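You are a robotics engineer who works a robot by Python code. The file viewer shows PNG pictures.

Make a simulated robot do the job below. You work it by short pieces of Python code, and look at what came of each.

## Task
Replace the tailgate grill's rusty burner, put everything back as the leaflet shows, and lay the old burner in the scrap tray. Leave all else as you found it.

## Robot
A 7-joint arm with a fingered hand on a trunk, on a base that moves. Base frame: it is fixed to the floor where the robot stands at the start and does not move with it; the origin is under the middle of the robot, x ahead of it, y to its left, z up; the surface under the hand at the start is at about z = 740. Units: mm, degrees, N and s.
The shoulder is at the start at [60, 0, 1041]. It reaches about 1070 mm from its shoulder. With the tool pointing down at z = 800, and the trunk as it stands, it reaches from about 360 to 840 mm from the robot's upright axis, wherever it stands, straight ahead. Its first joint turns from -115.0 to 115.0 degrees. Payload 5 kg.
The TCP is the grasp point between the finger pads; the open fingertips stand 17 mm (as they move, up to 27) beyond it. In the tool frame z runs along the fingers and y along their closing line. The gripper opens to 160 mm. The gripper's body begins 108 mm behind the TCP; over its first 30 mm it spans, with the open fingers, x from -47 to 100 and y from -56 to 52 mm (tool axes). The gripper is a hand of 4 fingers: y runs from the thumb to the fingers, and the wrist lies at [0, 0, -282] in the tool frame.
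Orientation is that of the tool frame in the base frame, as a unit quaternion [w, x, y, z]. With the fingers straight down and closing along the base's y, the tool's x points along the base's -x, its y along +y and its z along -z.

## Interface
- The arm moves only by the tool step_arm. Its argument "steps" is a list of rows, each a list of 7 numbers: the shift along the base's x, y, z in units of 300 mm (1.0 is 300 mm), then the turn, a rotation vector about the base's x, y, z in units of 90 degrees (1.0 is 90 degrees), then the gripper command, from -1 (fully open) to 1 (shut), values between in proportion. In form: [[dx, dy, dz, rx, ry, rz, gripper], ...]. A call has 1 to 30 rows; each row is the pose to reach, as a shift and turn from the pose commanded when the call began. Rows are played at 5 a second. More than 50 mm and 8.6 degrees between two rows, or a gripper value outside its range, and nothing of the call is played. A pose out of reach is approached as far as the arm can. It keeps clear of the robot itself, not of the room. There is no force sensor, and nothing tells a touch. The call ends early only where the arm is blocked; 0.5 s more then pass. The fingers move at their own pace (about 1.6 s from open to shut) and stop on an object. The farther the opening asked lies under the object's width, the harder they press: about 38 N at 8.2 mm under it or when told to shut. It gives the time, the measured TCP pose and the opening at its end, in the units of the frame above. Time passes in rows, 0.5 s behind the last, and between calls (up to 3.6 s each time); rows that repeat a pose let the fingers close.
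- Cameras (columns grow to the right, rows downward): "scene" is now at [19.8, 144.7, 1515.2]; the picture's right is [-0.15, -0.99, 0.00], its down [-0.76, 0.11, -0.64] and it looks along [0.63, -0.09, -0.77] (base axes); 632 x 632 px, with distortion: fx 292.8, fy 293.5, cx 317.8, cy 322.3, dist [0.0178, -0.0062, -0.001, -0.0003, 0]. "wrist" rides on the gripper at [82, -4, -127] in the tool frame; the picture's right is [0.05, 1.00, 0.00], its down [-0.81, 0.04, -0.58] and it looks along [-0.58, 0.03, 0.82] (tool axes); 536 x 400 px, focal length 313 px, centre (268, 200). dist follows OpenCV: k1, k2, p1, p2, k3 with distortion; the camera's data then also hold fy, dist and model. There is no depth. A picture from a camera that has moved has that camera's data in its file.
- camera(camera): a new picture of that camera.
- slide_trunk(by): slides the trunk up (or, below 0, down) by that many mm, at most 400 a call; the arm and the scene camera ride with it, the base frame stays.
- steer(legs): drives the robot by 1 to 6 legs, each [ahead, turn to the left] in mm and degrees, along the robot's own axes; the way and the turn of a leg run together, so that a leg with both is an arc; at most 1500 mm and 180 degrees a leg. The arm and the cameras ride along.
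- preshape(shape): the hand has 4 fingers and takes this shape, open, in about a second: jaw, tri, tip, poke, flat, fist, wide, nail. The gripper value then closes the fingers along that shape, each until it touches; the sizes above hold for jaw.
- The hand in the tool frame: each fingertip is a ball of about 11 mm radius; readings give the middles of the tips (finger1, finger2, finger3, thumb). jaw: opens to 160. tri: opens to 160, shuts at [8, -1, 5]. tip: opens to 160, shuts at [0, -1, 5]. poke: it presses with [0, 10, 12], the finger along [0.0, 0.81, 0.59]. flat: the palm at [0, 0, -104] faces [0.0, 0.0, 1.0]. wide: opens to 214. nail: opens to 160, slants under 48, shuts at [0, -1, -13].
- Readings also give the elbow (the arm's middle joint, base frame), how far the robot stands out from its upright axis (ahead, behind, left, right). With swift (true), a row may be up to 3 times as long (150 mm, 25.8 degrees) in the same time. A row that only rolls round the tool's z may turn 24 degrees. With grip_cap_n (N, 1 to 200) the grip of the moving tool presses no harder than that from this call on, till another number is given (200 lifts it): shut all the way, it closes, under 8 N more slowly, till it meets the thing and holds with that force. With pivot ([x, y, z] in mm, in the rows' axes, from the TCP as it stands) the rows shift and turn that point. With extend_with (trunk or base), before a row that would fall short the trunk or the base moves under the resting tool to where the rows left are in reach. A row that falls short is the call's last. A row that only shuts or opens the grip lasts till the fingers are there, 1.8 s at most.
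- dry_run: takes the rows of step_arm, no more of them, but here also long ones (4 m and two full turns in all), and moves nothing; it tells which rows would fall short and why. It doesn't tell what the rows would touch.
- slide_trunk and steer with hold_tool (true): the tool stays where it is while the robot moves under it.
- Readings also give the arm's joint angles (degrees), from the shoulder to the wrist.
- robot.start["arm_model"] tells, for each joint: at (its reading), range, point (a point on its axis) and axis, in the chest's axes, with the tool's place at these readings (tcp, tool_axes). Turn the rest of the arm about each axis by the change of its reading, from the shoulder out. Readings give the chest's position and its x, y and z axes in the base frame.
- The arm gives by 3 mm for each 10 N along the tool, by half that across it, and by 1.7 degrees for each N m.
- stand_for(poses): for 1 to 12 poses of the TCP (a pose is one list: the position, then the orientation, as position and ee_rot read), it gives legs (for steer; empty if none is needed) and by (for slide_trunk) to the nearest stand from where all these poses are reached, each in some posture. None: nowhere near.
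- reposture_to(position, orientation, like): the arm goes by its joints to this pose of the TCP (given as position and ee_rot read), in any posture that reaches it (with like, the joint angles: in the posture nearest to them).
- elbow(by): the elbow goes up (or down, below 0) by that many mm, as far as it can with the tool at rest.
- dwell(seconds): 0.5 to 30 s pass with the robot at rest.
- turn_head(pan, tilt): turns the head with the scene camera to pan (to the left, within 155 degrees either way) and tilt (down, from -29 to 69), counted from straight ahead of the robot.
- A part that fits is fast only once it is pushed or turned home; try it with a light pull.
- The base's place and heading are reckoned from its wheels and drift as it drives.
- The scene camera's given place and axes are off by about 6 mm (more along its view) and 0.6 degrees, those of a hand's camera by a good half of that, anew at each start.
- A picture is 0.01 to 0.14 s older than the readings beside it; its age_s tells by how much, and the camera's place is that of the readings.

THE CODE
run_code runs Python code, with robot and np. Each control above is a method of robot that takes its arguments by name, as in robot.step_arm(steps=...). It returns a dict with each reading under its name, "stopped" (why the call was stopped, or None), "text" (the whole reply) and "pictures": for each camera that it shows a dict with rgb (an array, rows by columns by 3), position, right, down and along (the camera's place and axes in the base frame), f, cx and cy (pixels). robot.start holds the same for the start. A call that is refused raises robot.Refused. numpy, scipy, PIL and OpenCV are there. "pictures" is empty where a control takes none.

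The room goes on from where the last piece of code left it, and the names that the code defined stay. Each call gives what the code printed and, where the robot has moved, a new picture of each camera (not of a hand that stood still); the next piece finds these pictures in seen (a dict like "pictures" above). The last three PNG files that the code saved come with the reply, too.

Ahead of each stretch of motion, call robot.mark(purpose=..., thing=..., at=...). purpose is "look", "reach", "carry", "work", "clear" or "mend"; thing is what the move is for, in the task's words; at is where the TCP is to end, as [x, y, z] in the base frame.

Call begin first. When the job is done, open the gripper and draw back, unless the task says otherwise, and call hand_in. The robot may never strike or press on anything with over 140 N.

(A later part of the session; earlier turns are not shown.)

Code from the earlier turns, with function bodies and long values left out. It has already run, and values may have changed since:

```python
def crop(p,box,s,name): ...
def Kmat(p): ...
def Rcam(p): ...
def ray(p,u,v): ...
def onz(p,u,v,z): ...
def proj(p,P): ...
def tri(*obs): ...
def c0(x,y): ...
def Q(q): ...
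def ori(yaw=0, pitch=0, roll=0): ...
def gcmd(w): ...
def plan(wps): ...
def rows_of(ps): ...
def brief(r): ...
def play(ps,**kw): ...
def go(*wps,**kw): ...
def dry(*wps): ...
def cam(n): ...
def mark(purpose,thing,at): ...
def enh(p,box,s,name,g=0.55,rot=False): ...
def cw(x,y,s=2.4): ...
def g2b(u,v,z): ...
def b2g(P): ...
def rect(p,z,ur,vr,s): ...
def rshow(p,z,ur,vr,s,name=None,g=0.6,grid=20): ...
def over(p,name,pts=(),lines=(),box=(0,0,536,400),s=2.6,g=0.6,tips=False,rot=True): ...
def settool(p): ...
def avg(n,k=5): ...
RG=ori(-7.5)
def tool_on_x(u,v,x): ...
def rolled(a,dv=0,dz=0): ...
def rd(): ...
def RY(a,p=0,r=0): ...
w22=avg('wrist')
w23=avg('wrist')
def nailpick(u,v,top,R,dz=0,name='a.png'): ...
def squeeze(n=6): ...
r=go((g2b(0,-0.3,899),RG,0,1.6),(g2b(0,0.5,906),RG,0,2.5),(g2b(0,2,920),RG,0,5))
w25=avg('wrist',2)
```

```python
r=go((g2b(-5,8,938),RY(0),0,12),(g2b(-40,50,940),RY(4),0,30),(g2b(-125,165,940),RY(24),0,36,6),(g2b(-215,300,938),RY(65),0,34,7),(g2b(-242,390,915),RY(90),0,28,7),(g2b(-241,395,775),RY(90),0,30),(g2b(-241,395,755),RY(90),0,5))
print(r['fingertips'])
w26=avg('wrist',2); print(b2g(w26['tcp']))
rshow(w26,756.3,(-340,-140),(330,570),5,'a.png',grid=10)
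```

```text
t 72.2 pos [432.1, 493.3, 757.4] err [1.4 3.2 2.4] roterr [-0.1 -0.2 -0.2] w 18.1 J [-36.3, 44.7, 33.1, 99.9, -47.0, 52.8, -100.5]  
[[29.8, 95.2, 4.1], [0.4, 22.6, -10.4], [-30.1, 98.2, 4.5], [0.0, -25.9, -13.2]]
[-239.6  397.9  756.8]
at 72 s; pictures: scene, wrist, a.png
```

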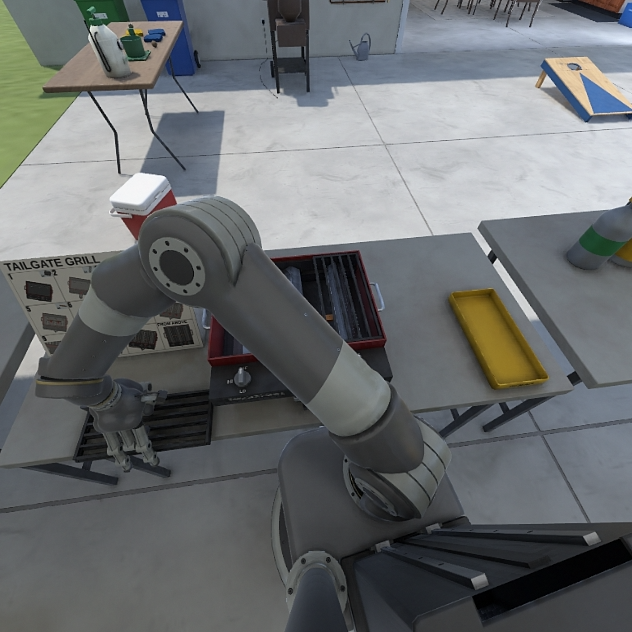

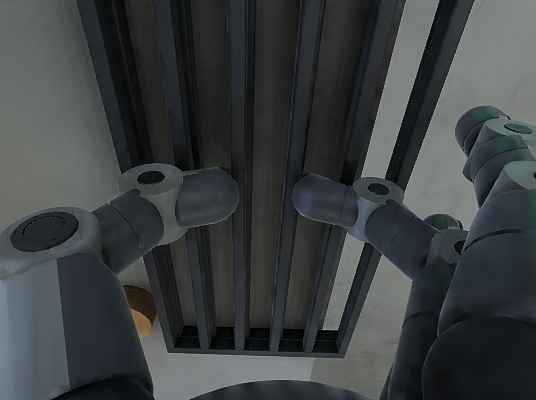

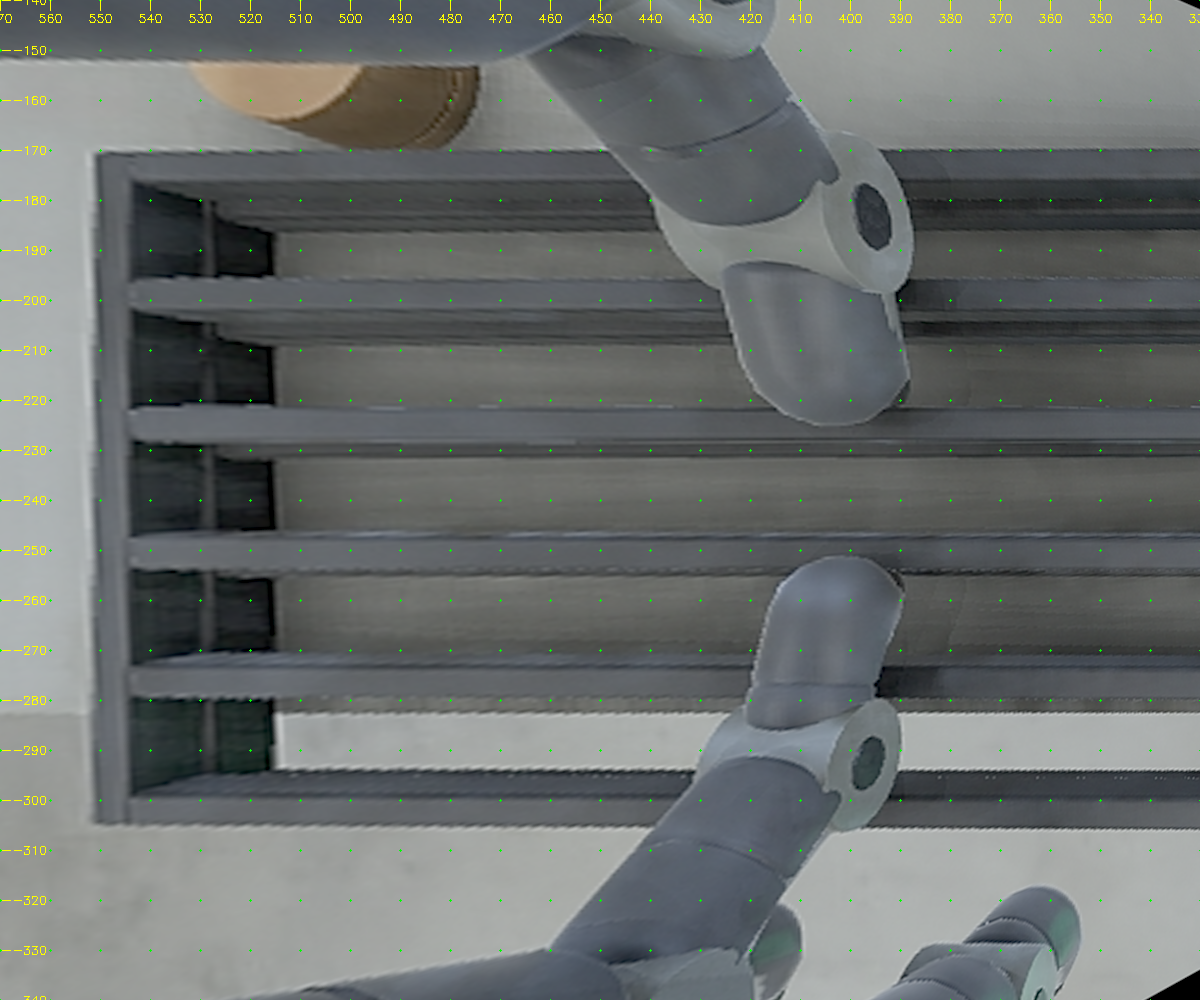

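```python
mark('clear','middle grate',g2b(-241,395,800))
r=go((g2b(-241,395,756.5),RY(90),36,4),(None,None,36),(g2b(-241,395,775),RY(90),38,10))
mark('reach','middle heat tent',g2b(-60,0,950))
r=go((g2b(-238,385,855),RY(85),40,45),(g2b(-200,300,935),RY(60),40,48),(g2b(-90,150,940),RY(0),40,48))
w27=avg('wrist'); print(b2g(w27['tcp']))
r=go((g2b(-60,0,950),RG,40,48))
w28=avg('wrist'); print(b2g(w28['tcp']))
over(w27,'a.png',s=2.6,g=0.55)
over(w28,'b.png',s=2.6,g=0.55)
```

```text
t 73.4 pos [429.0, 491.9, 775.5] err [-1.7  1.8  0.5] roterr [-0.  -0.2 -0. ] w 35.6 J [-35.7, 43.0, 34.1, 100.2, -46.3, 54.6, -101.8]  
t 76.7 pos [548.4, 228.8, 939.4] err [-0.   1.3 -0.6] roterr [ 0.1  0.1 -0.1] w 39.1 J [-10.1, 10.9, 22.4, 115.0, -22.3, 64.4, -65.0]  
[-90.6 152.6 938.5]
t 78.0 pos [557.3, 77.4, 951.1] err [-1.3  2.6  1.1] roterr [0.  0.1 0. ] w 39.1 J [2.8, 3.1, 14.3, 121.9, -18.5, 64.6, -88.2]  
[-61.8   2.3 950.2]
at 78 s; pictures: scene, wrist, a.png, b.png
```

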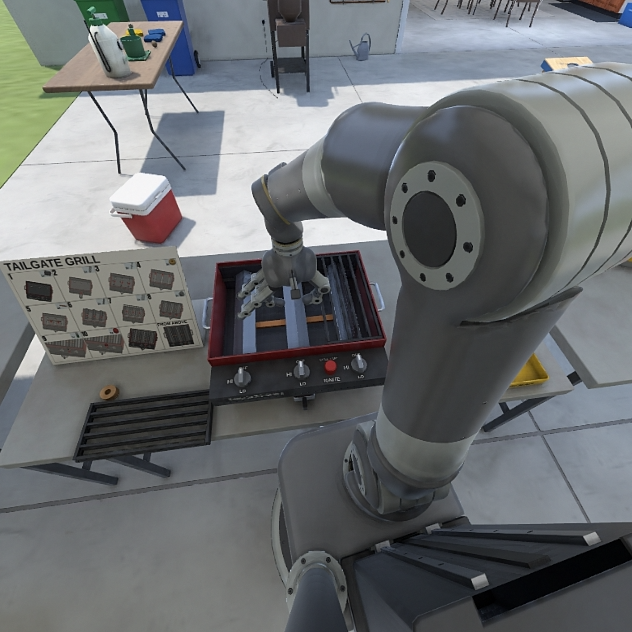

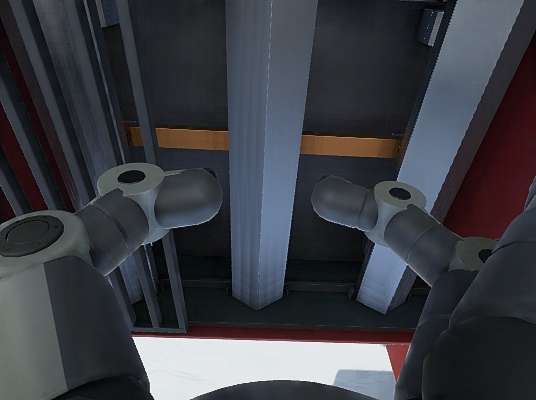

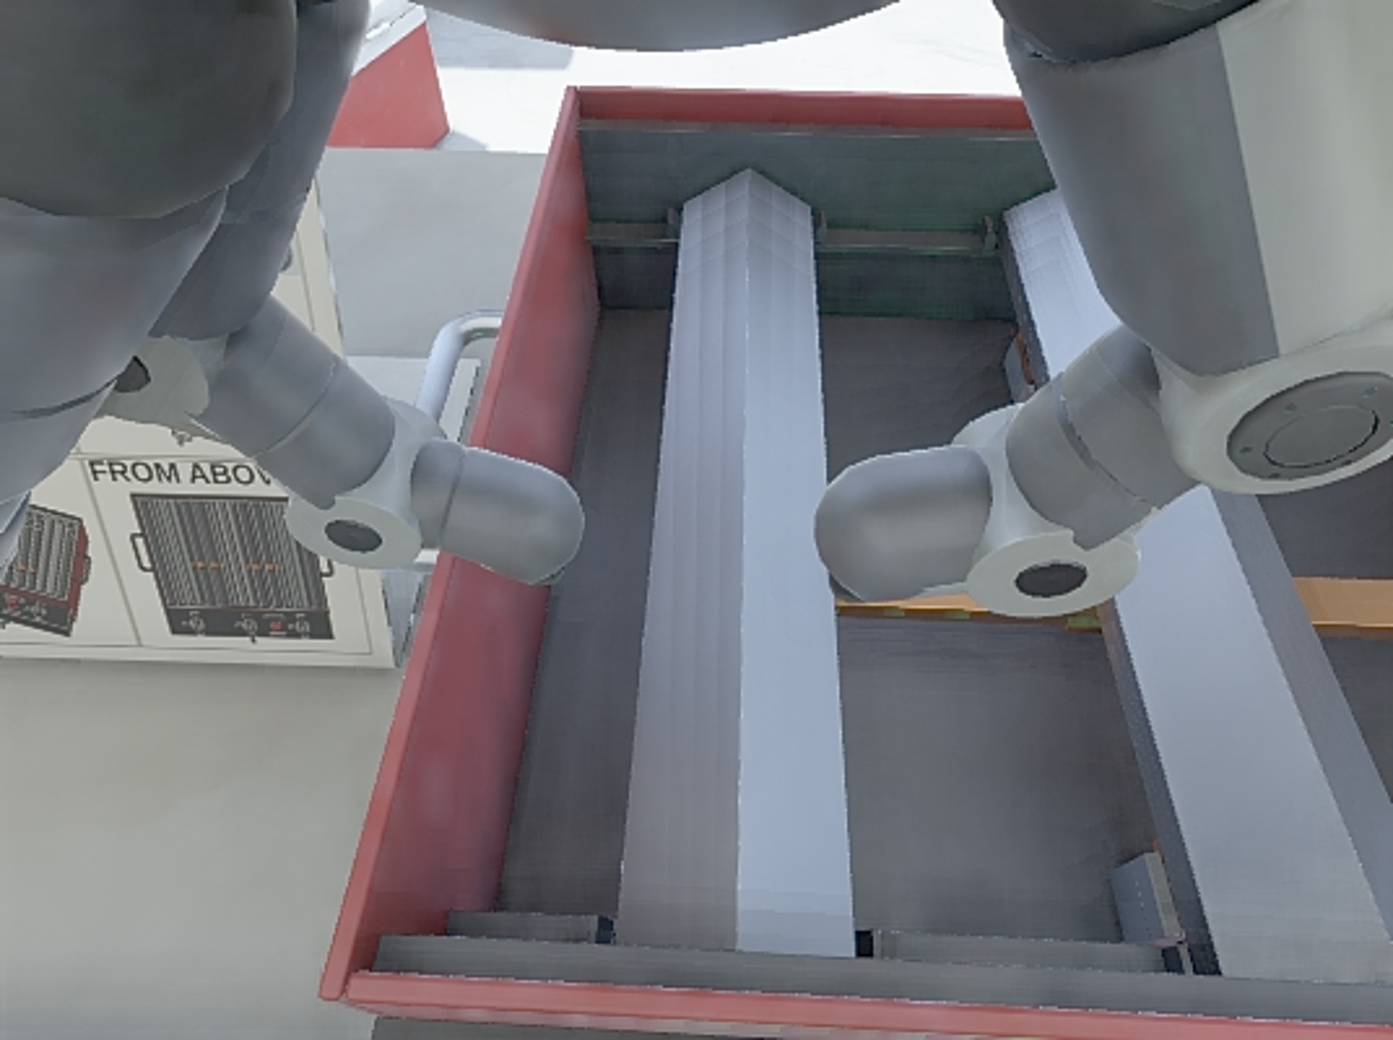

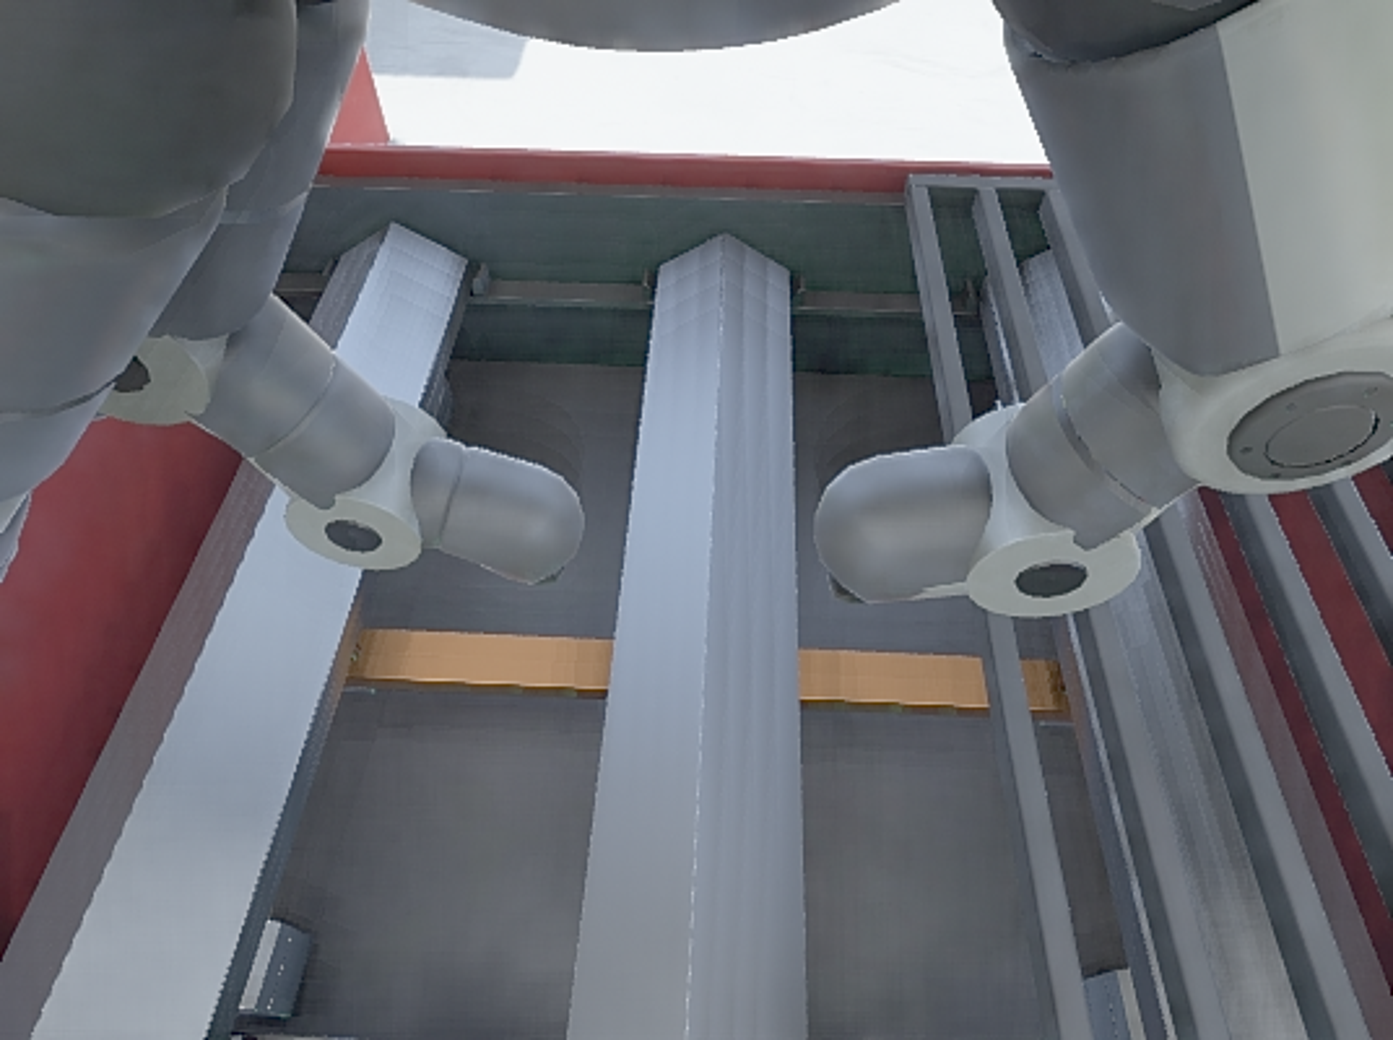

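```python
enh(w27,(125,230,165,290),16,'a.png',0.5,True)
enh(w27,(60,15,130,180),7,'b.png',0.5,True)
def r26(x,y,s=2.6): return (536-(x+0.5)/s-0.5+0.0,400-(y+0.5)/s-0.5)
def T(*o):
    X,e=tri(*o); return b2g(X).round(1),e
print('L ridge far',T((w27,*r26(749,168)),(w28,*r26(391,222)),(w22,*r26(602,231))))
print('L eave far R',T((w27,*r26(811,207)),(w28,*r26(468,262)),(w22,*r26(669,270))))
print('L eave far L',T((w27,*r26(682,207)),(w22,*r26(539,266))))
print('M eave far L',T((w27,*r26(1004,212)),(w28,*r26(659,267)),(w22,*r26(876,270))))
print('rim corner',T((w27,*r26(570,87)),(w22,*r26(417,147))))
print('floor corner',T((w27,*r26(601,309)),(w22,*r26(472,362))))
enh(w28,(370,120,430,175),16,'c.png',0.5,True)
```

```text
L ridge far (array([149. , 141.4, 868.3]), [0.5, 0.4, 0.9])
L eave far R (array([149.3, 113.3, 849.6]), [0.5, 0.5, 0.4])
L eave far L (array([153.5, 171.2, 845.8]), [0.3, 0.3])
M eave far L (array([148.1,  27.6, 852.1]), [2.5, 1.7, 4.1])
rim corner (array([174.2, 219.4, 887.9]), [0.2, 0.2])
floor corner (array([149.7, 213. , 788.8]), [0.3, 0.3])
at 78 s; pictures: a.png, b.png, c.png
```

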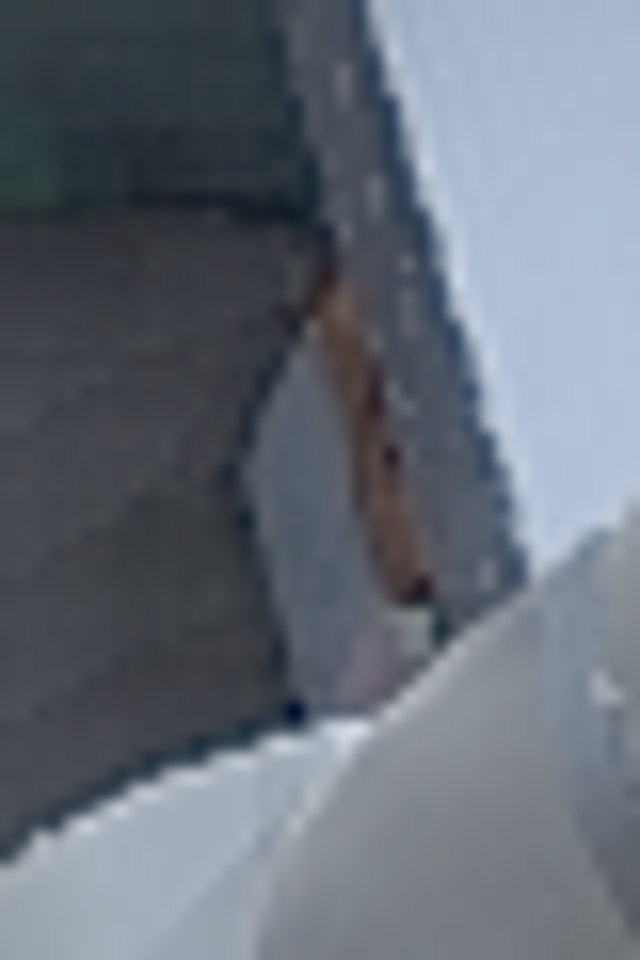

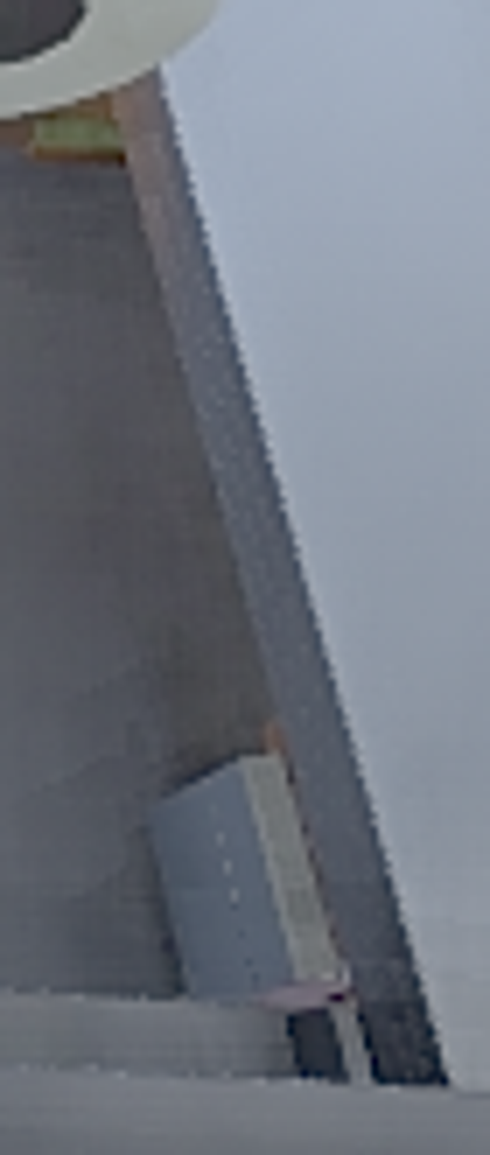

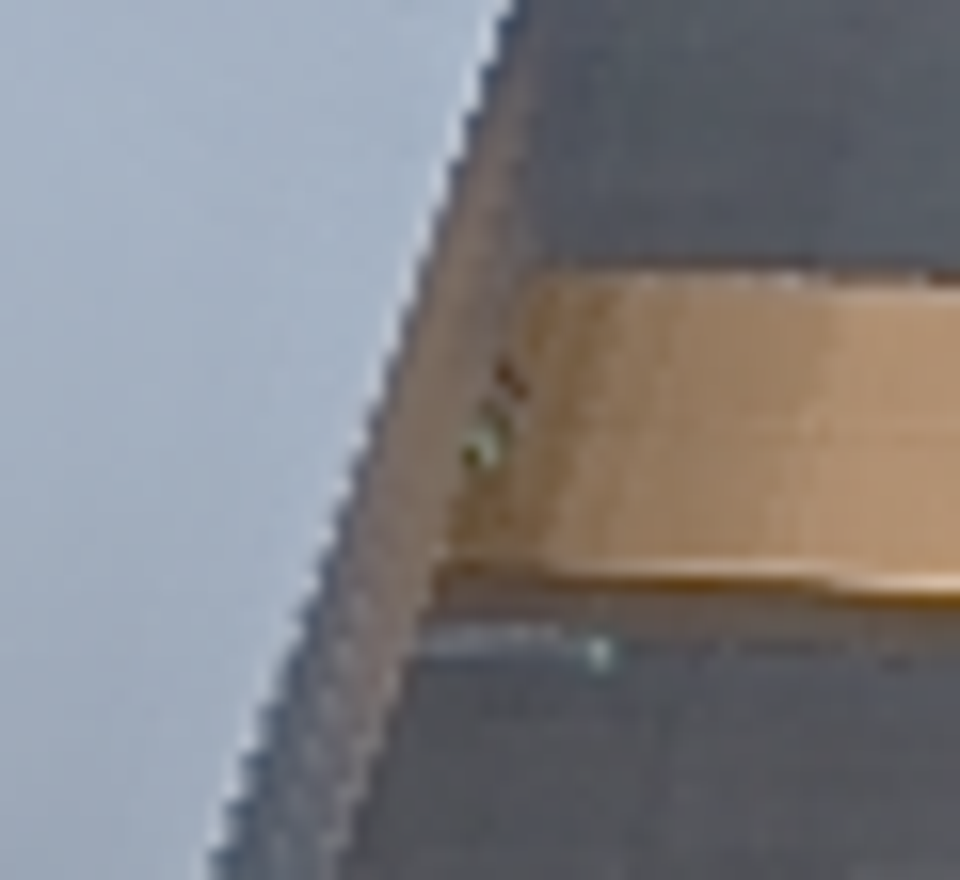

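```python
mark('reach','right grate',g2b(0,-138.6,893))
r=go((g2b(0,-139,918),RG,40,42),(g2b(0,-139,904),RG,40,6))
print(r['fingertips'])
w29=avg('wrist'); print(b2g(w29['tcp']))
rshow(w29,896,(-50,170),(-235,-45),6,'b.png',grid=10)
for z in (805,815,825): print(b2g(onz(w27,*r26(1020,335),z)),b2g(onz(w27,*r26(1032,385),z)),b2g(onz(w27,*r26(1152,852),z)))
```

```text
t 79.8 pos [600.7, -69.6, 904.0] err [0.7 1.2 0. ] roterr [-0.1  0.1  0.2] w 39.1 J [13.8, 12.4, 5.7, 118.2, -17.4, 58.0, -105.1]  
[[30.6, 123.8, -14.6], [0.0, 31.0, -10.8], [-30.2, 125.4, -15.6], [-0.3, -32.6, -14.1]]
[   0.1 -138.2  903.2]
[121.5  13.  805. ] [ 89.5  13.4 805. ] [-106.    13.6  805. ]
[110.2  18.2 815. ] [ 79.4  18.6 815. ] [-108.5   18.7  815. ]
[ 99.   23.4 825. ] [ 69.4  23.7 825. ] [-111.1   23.9  825. ]
at 80 s; pictures: scene, wrist, b.png
```

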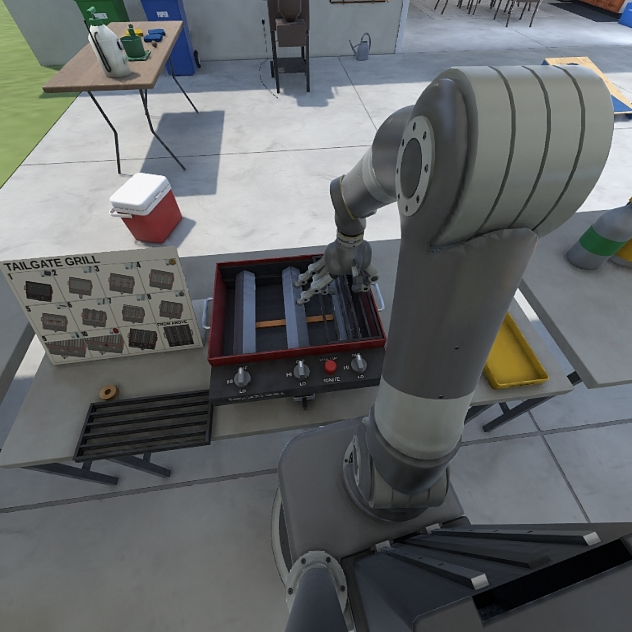

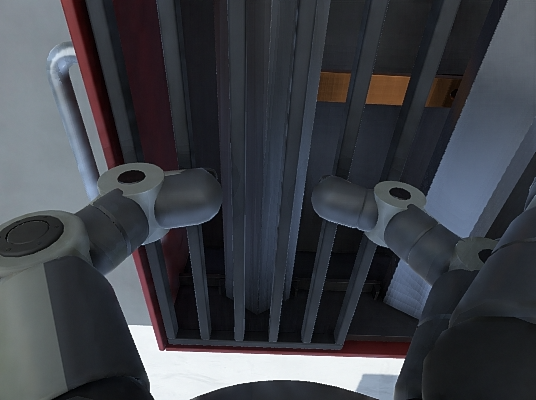

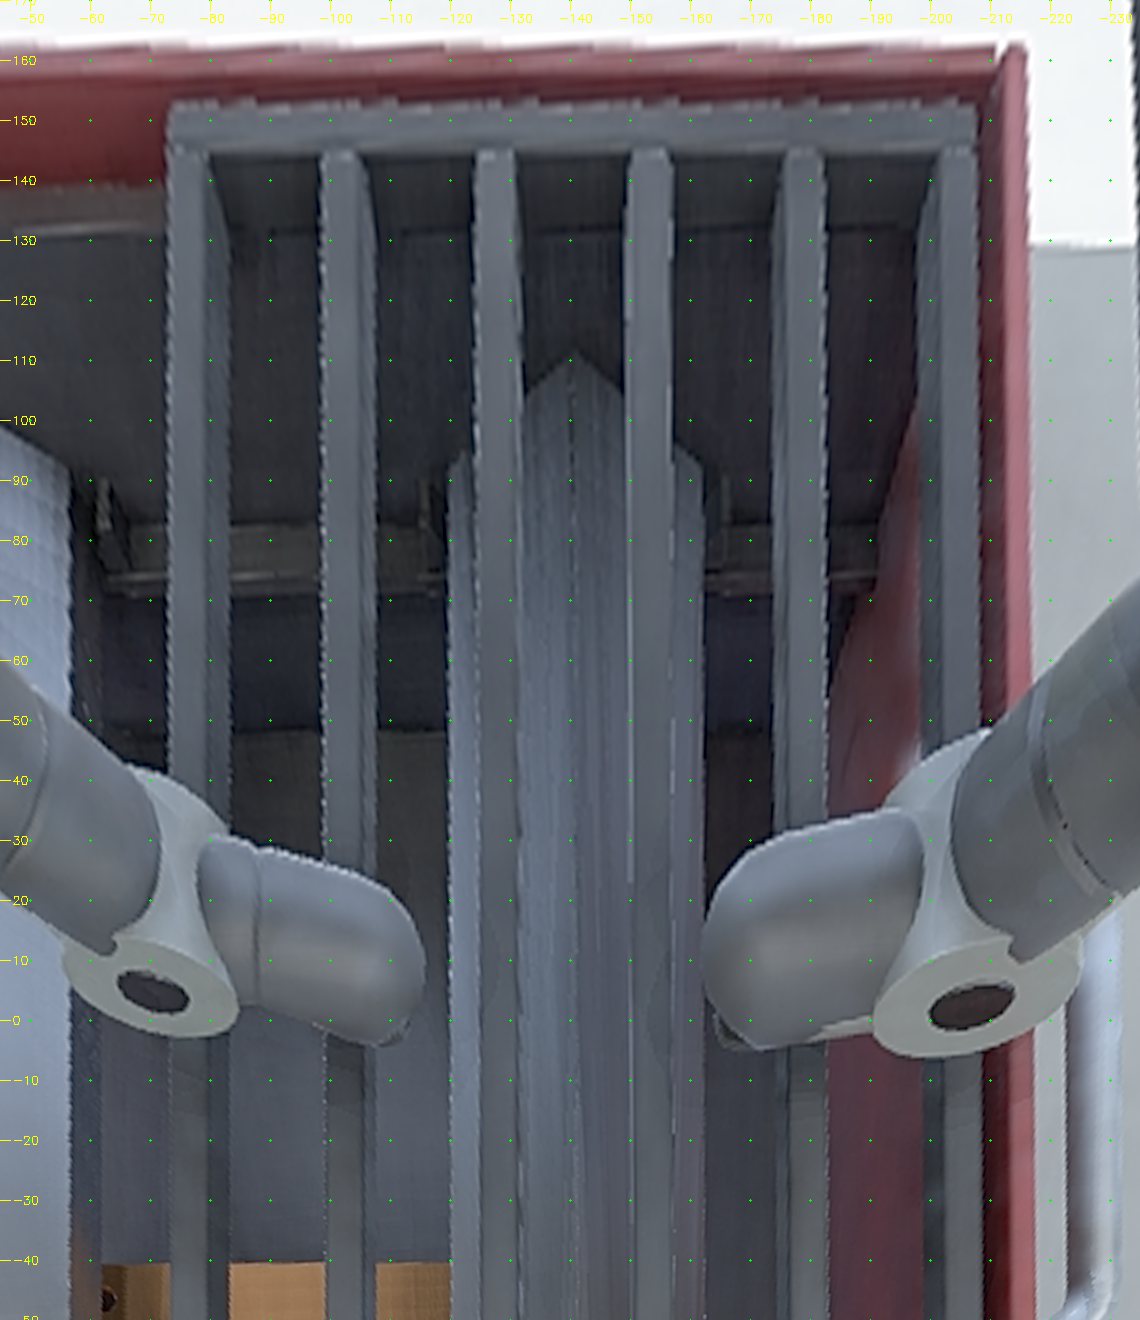

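```python
w30=nailpick(-1,-140.8,896,RG,0.2)
```

```text
t 82.0 pos [599.5, -69.3, 895.4] err [0.8 3.1 3.8] roterr [-0.3  0.  -0.1] w 29.2 J [13.8, 13.0, 5.6, 118.9, -17.2, 56.2, -104.3]  
[[30.2, 125.4, -15.4], [-0.4, 23.7, -12.0], [-30.2, 124.4, -13.9], [-0.6, -25.8, -15.6]]
[  -2.  -139.7  893.4]
at 82 s; pictures: scene, wrist, a.png
```

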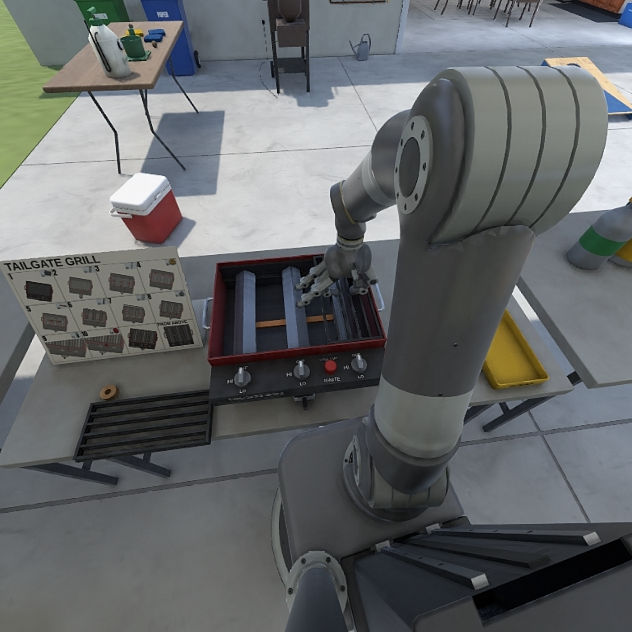

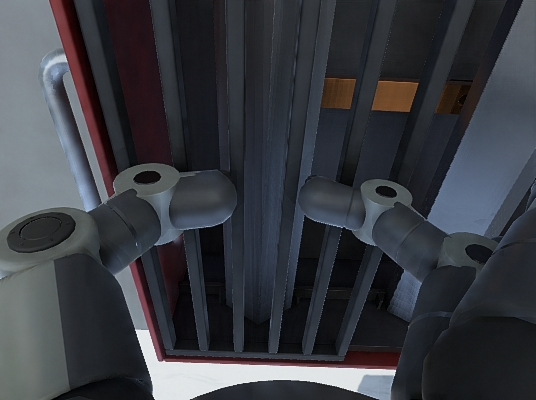

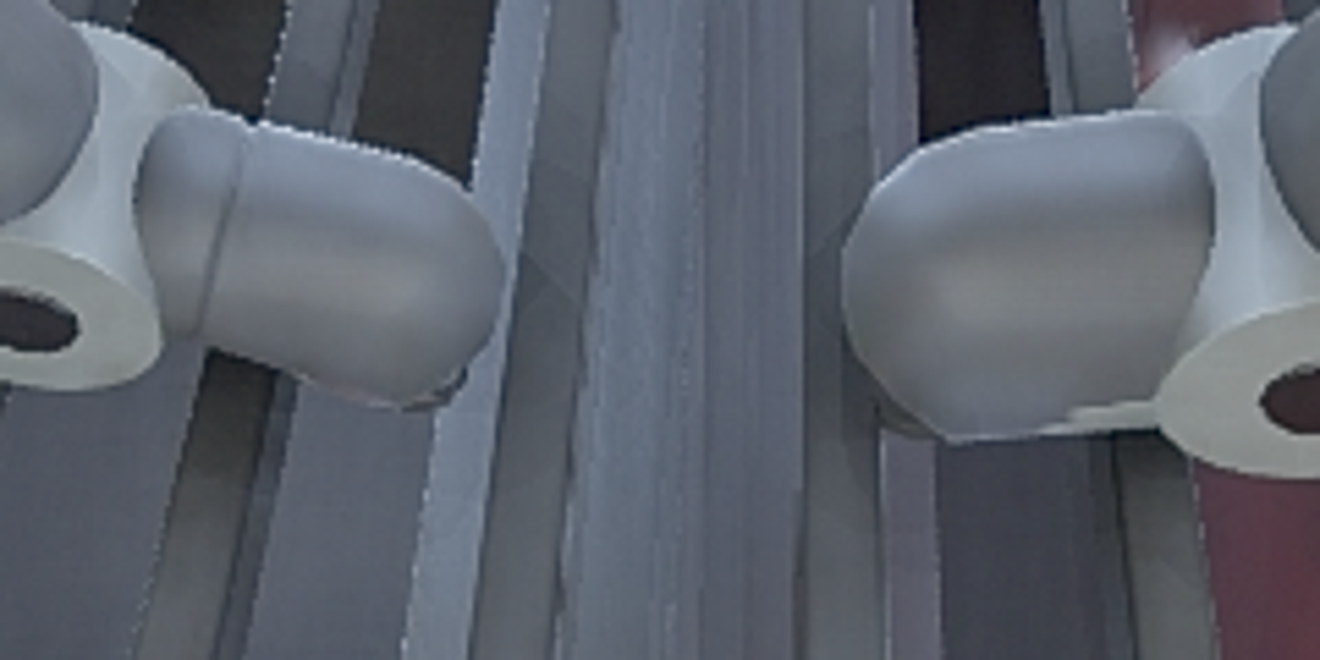

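```python
r=go((g2b(-1,-142.2,891.8),RG,27,1.5),(None,None,26))
print(r['fingertips'])
w31=avg('wrist',2); print(b2g(w31['tcp'])); over(w31,'a.png',box=(150,130,390,250),s=5.5,g=0.6)
squeeze(6)
w32=avg('wrist',2); print(b2g(w32['tcp'])); over(w32,'b.png',box=(150,130,390,250),s=5.5,g=0.6)
```

```text
t 82.9 pos [598.6, -69.6, 893.6] err [0.1 4.2 1.8] roterr [-0.3  0.   0. ] w 24.6 J [13.9, 13.1, 5.6, 119.0, -17.1, 56.0, -104.5]  
[[30.7, 121.5, -11.4], [0.6, 21.1, -11.1], [-30.0, 121.5, -10.4], [-0.8, -22.9, -15.3]]
[   0.2 -139.9  893.1]
t 84.8 pos [599.1, -71.8, 894.6] err [0.6 2.  2.8] roterr [-0.3  0.   0. ] w 21.4 J [14.0, 13.1, 5.5, 118.9, -17.1, 56.1, -104.6]  
[[30.6, 122.5, -13.0], [-0.8, 21.7, -12.8], [-30.2, 117.7, -9.4], [0.7, -19.3, -16.7]]
[  -0.6 -140.9  893.6]
at 85 s; pictures: scene, wrist, a.png, b.png
```

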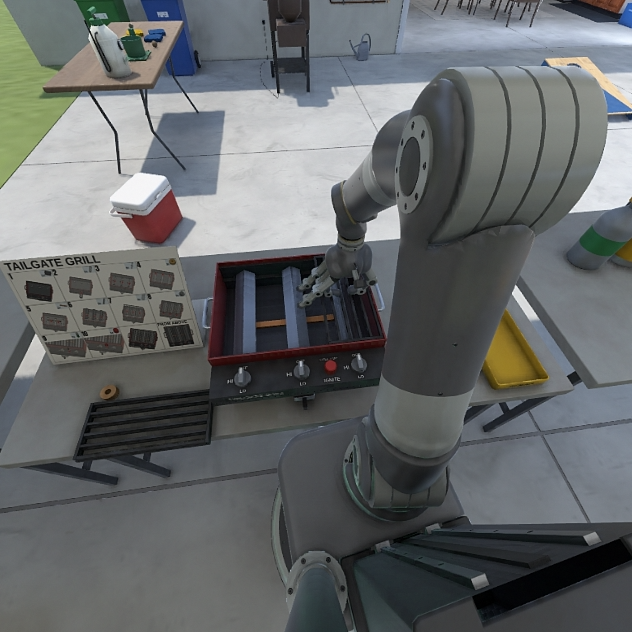

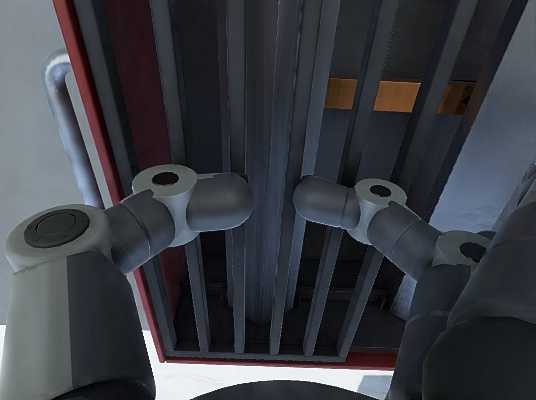

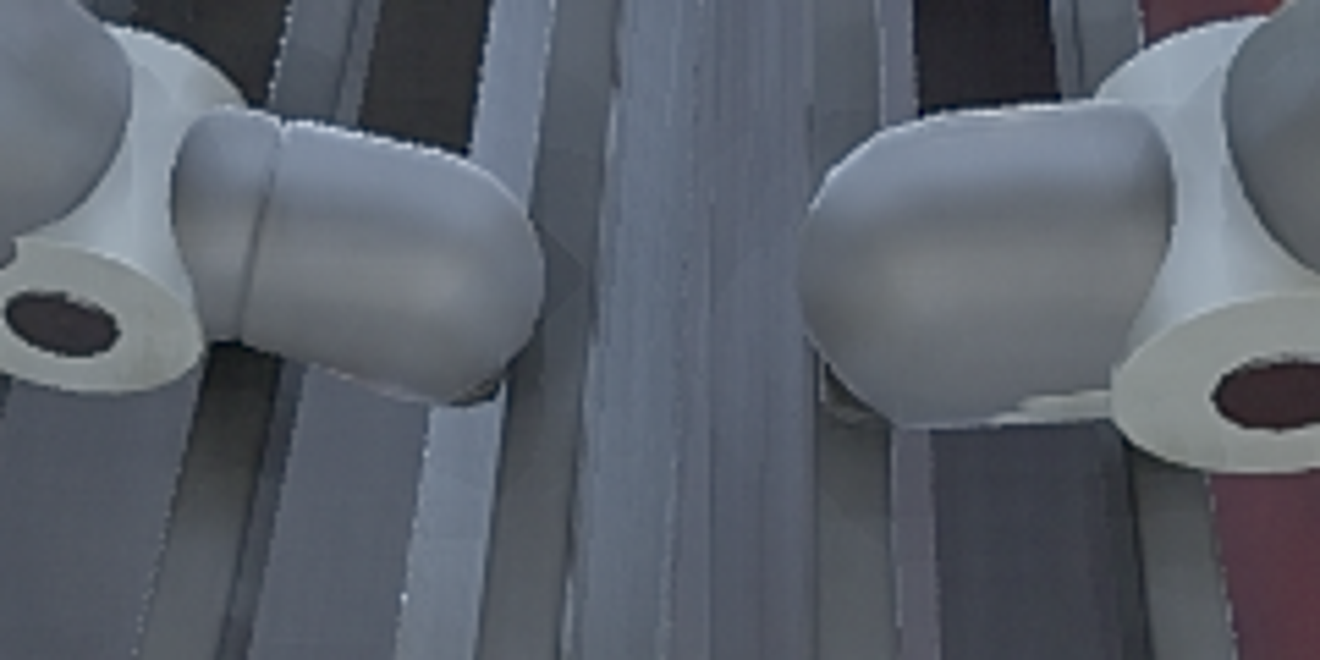

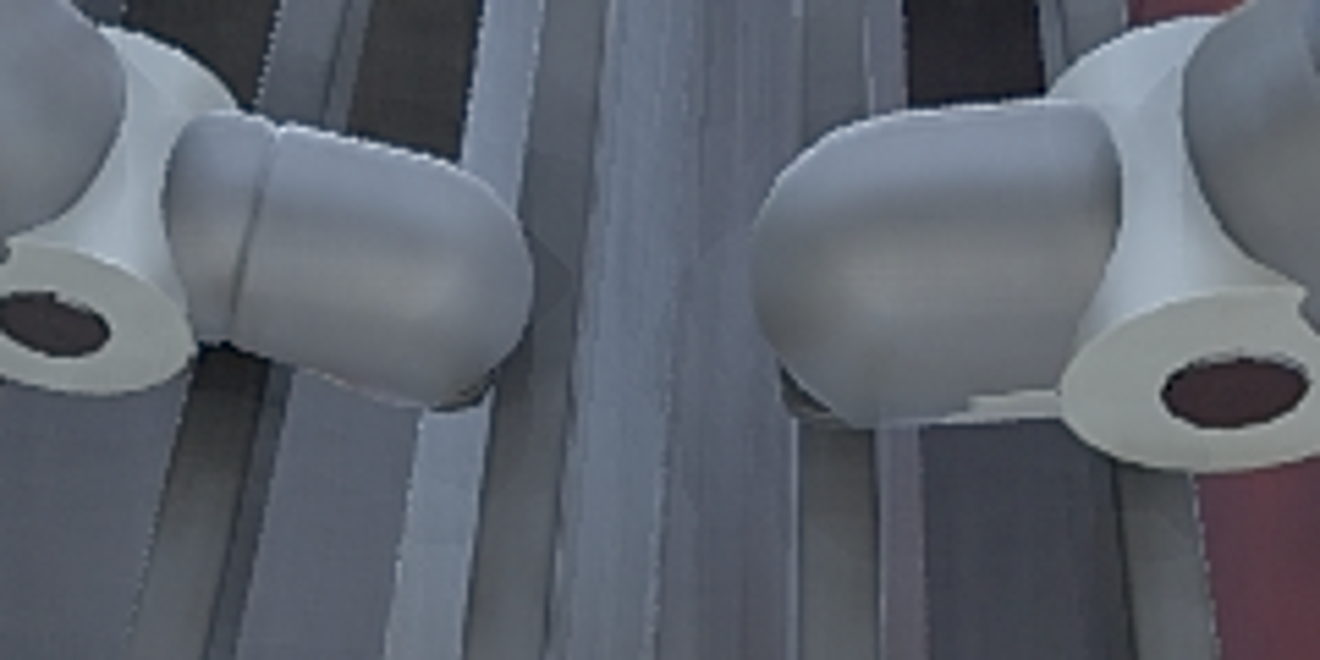

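```python
mark('mend','right grate',g2b(-1,-140,893))
RGm=ori(-7.5,0,-0.7)
r=go((g2b(-1,-141,897),RGm,40,5),(g2b(-1,-140,897),RGm,40),(None,None,40),(g2b(-1,-140,891.5),RGm,37,2),(None,None,37))
print(r['fingertips'])
w31=avg('wrist',2); print(b2g(w31['tcp'])); over(w31,'a.png',box=(150,130,390,250),s=5.5,g=0.6)
r=go((None,None,30),(None,None,26))
print(r['fingertips'])
w32=avg('wrist',2); print(b2g(w32['tcp'])); over(w32,'b.png',box=(150,130,390,250),s=5.5,g=0.6)
```

```text
t 86.8 pos [598.5, -68.6, 894.3] err [-0.3  3.1  2.8] roterr [ 0.2 -0.2  0. ] w 36.4 J [13.7, 13.1, 5.6, 118.9, -17.3, 56.1, -104.2]  
[[30.0, 125.4, -15.1], [0.8, 26.5, -12.3], [-29.9, 121.9, -12.7], [-0.4, -31.6, -14.6]]
[  -0.5 -137.4  894. ]
t 88.2 pos [599.5, -70.8, 893.8] err [0.7 0.9 2.3] roterr [-0.3  0.1  0. ] w 26.4 J [13.4, 13.2, 5.5, 119.0, -18.0, 55.9, -103.5]  
[[29.6, 121.1, -13.0], [0.2, 22.0, -13.8], [-29.7, 115.3, -5.9], [0.0, -28.1, -14.0]]
[   0.5 -138.9  892.9]
at 88 s; pictures: scene, wrist, a.png, b.png
```

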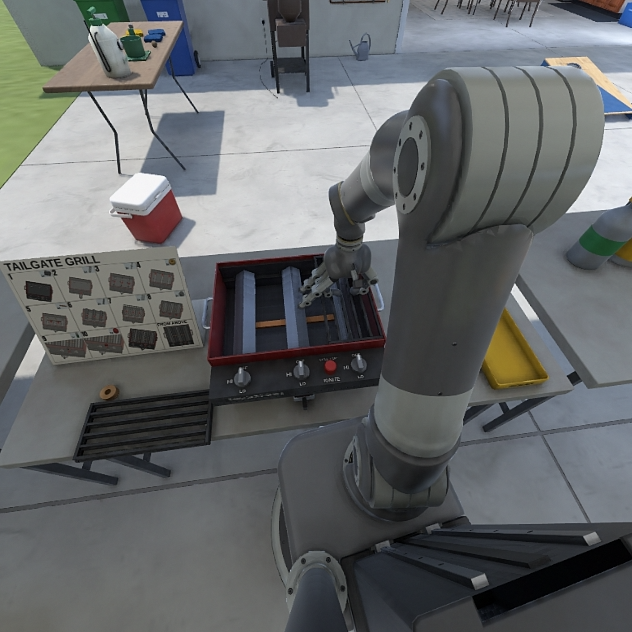

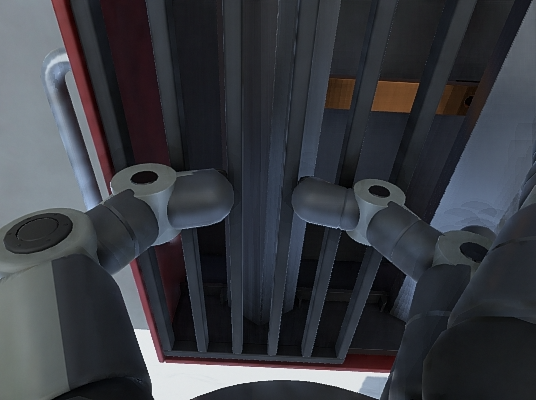

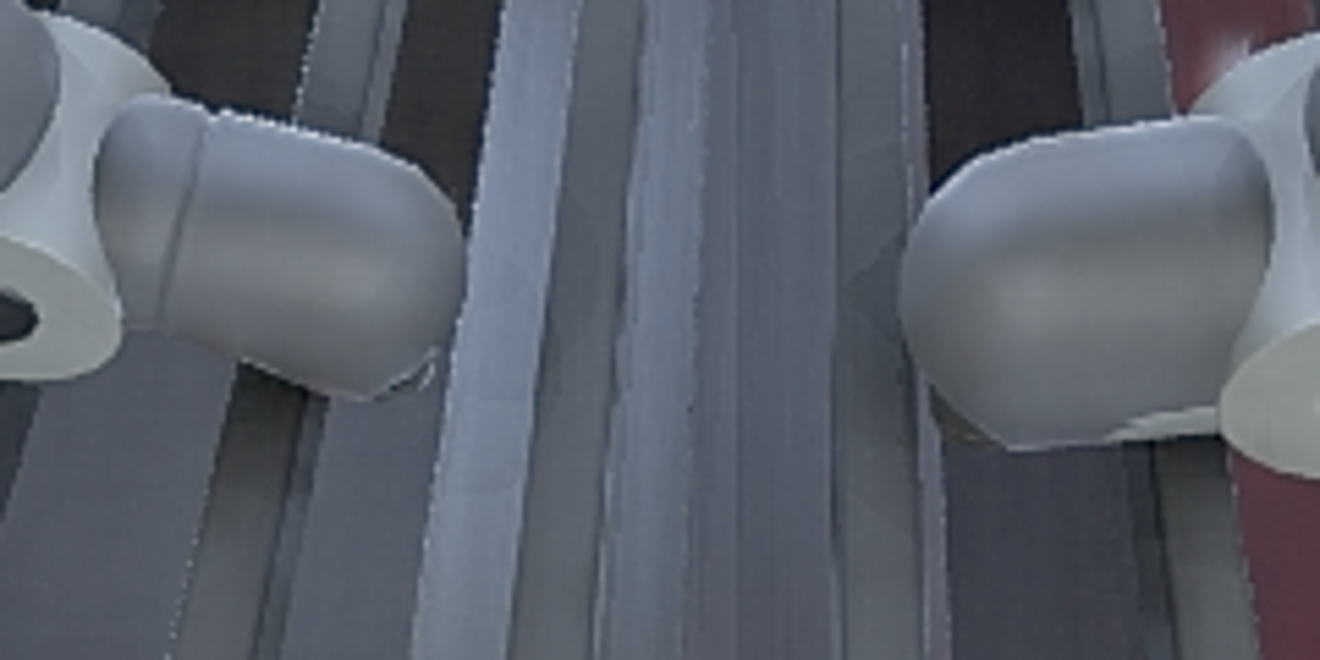

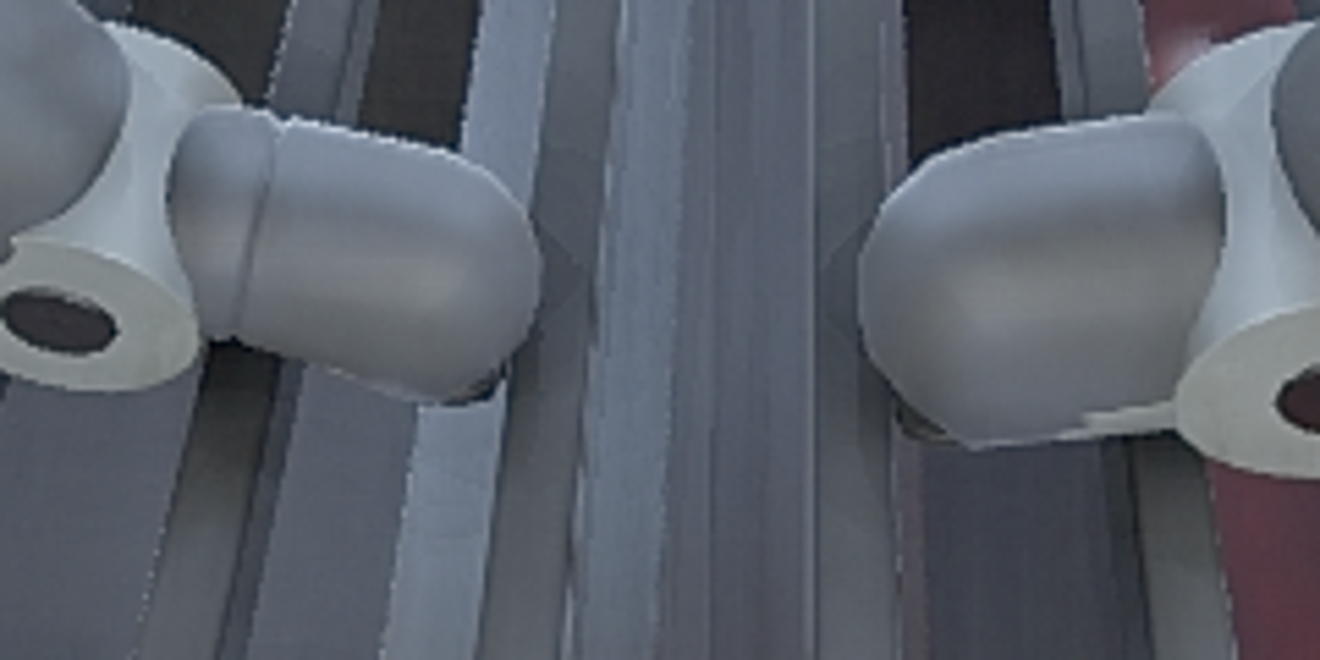

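```python
squeeze(6)
mark('carry','right grate',g2b(-241,395,765))
r=go((g2b(-1,-140,899),RGm,0,1.6),(g2b(-1,-139.5,906),RGm,0,2.5),(g2b(-1,-138,920),RG,0,5))
print(r['fingertips'])
w33=avg('wrist',2); print(b2g(w33['tcp']))
```

```text
t 89.9 pos [599.3, -70.5, 893.4] err [0.5 1.2 1.9] roterr [-0.5 -0.1  0. ] w 21.1 J [13.4, 13.1, 5.5, 118.9, -18.0, 56.1, -103.4]  
[[30.0, 101.8, 1.3], [-0.8, 20.2, -11.9], [-30.0, 99.0, 3.1], [0.0, -26.9, -13.2]]
t 92.6 pos [599.8, -67.8, 919.5] err [ 0.7  1.9 -0.5] roterr [-0.3  0.1  0.2] w 17.8 J [13.8, 10.8, 5.7, 117.4, -18.1, 60.8, -106.1]  
[[30.4, 95.1, 5.0], [-0.5, 20.4, -10.8], [-30.7, 95.2, 4.5], [0.2, -25.8, -12.7]]
[  -0.3 -137.4  919.3]
at 93 s; pictures: scene, wrist
```

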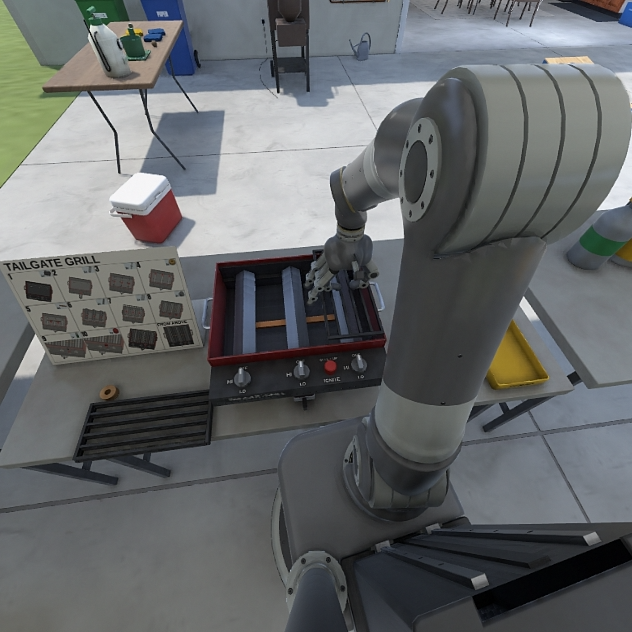

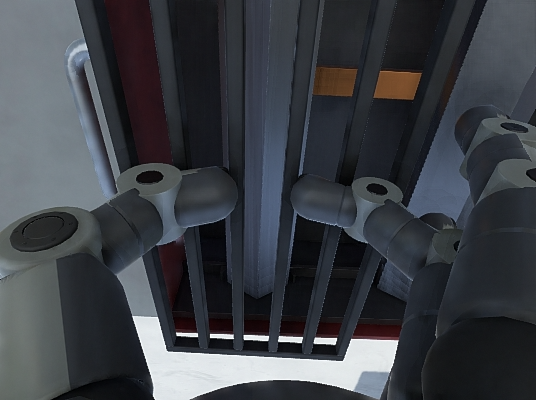

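```python
r=go((g2b(-3,-130,938),RY(0),0,12),(g2b(-15,-85,940),RY(0),0,30),(g2b(-50,50,940),RY(6),0,38),(g2b(-125,165,940),RY(24),0,36,6),(g2b(-215,300,938),RY(65),0,34,7),(g2b(-242,390,915),RY(90),0,28,7),(g2b(-242,394,783),RY(90),0,30),(g2b(-242,394,763.3),RY(90),0,5))
print(r['fingertips'])
w34=avg('wrist',2); print(b2g(w34['tcp']))
rshow(w34,764.3,(-340,-140),(330,570),5,'a.png',grid=10)
```

```text
t 99.0 pos [430.0, 491.7, 768.2] err [ 0.4  2.5 -0. ] roterr [ 0.2 -0.4 -0.2] w 16.8 J [-36.7, 43.1, 32.7, 100.6, -45.5, 52.9, -101.4]  
t 99.6 pos [430.1, 491.7, 767.9] err [0.5 2.5 4.6] roterr [ 0.2 -0.4 -0.2] w 17.5 J [-36.7, 43.2, 32.7, 100.5, -45.5, 52.9, -101.4]  
[[30.4, 95.1, 5.0], [0.1, 22.4, -9.2], [-29.6, 93.7, 4.7], [0.2, -25.8, -12.7]]
[-241.5  396.4  768.2]
at 100 s; pictures: scene, wrist, a.png
```

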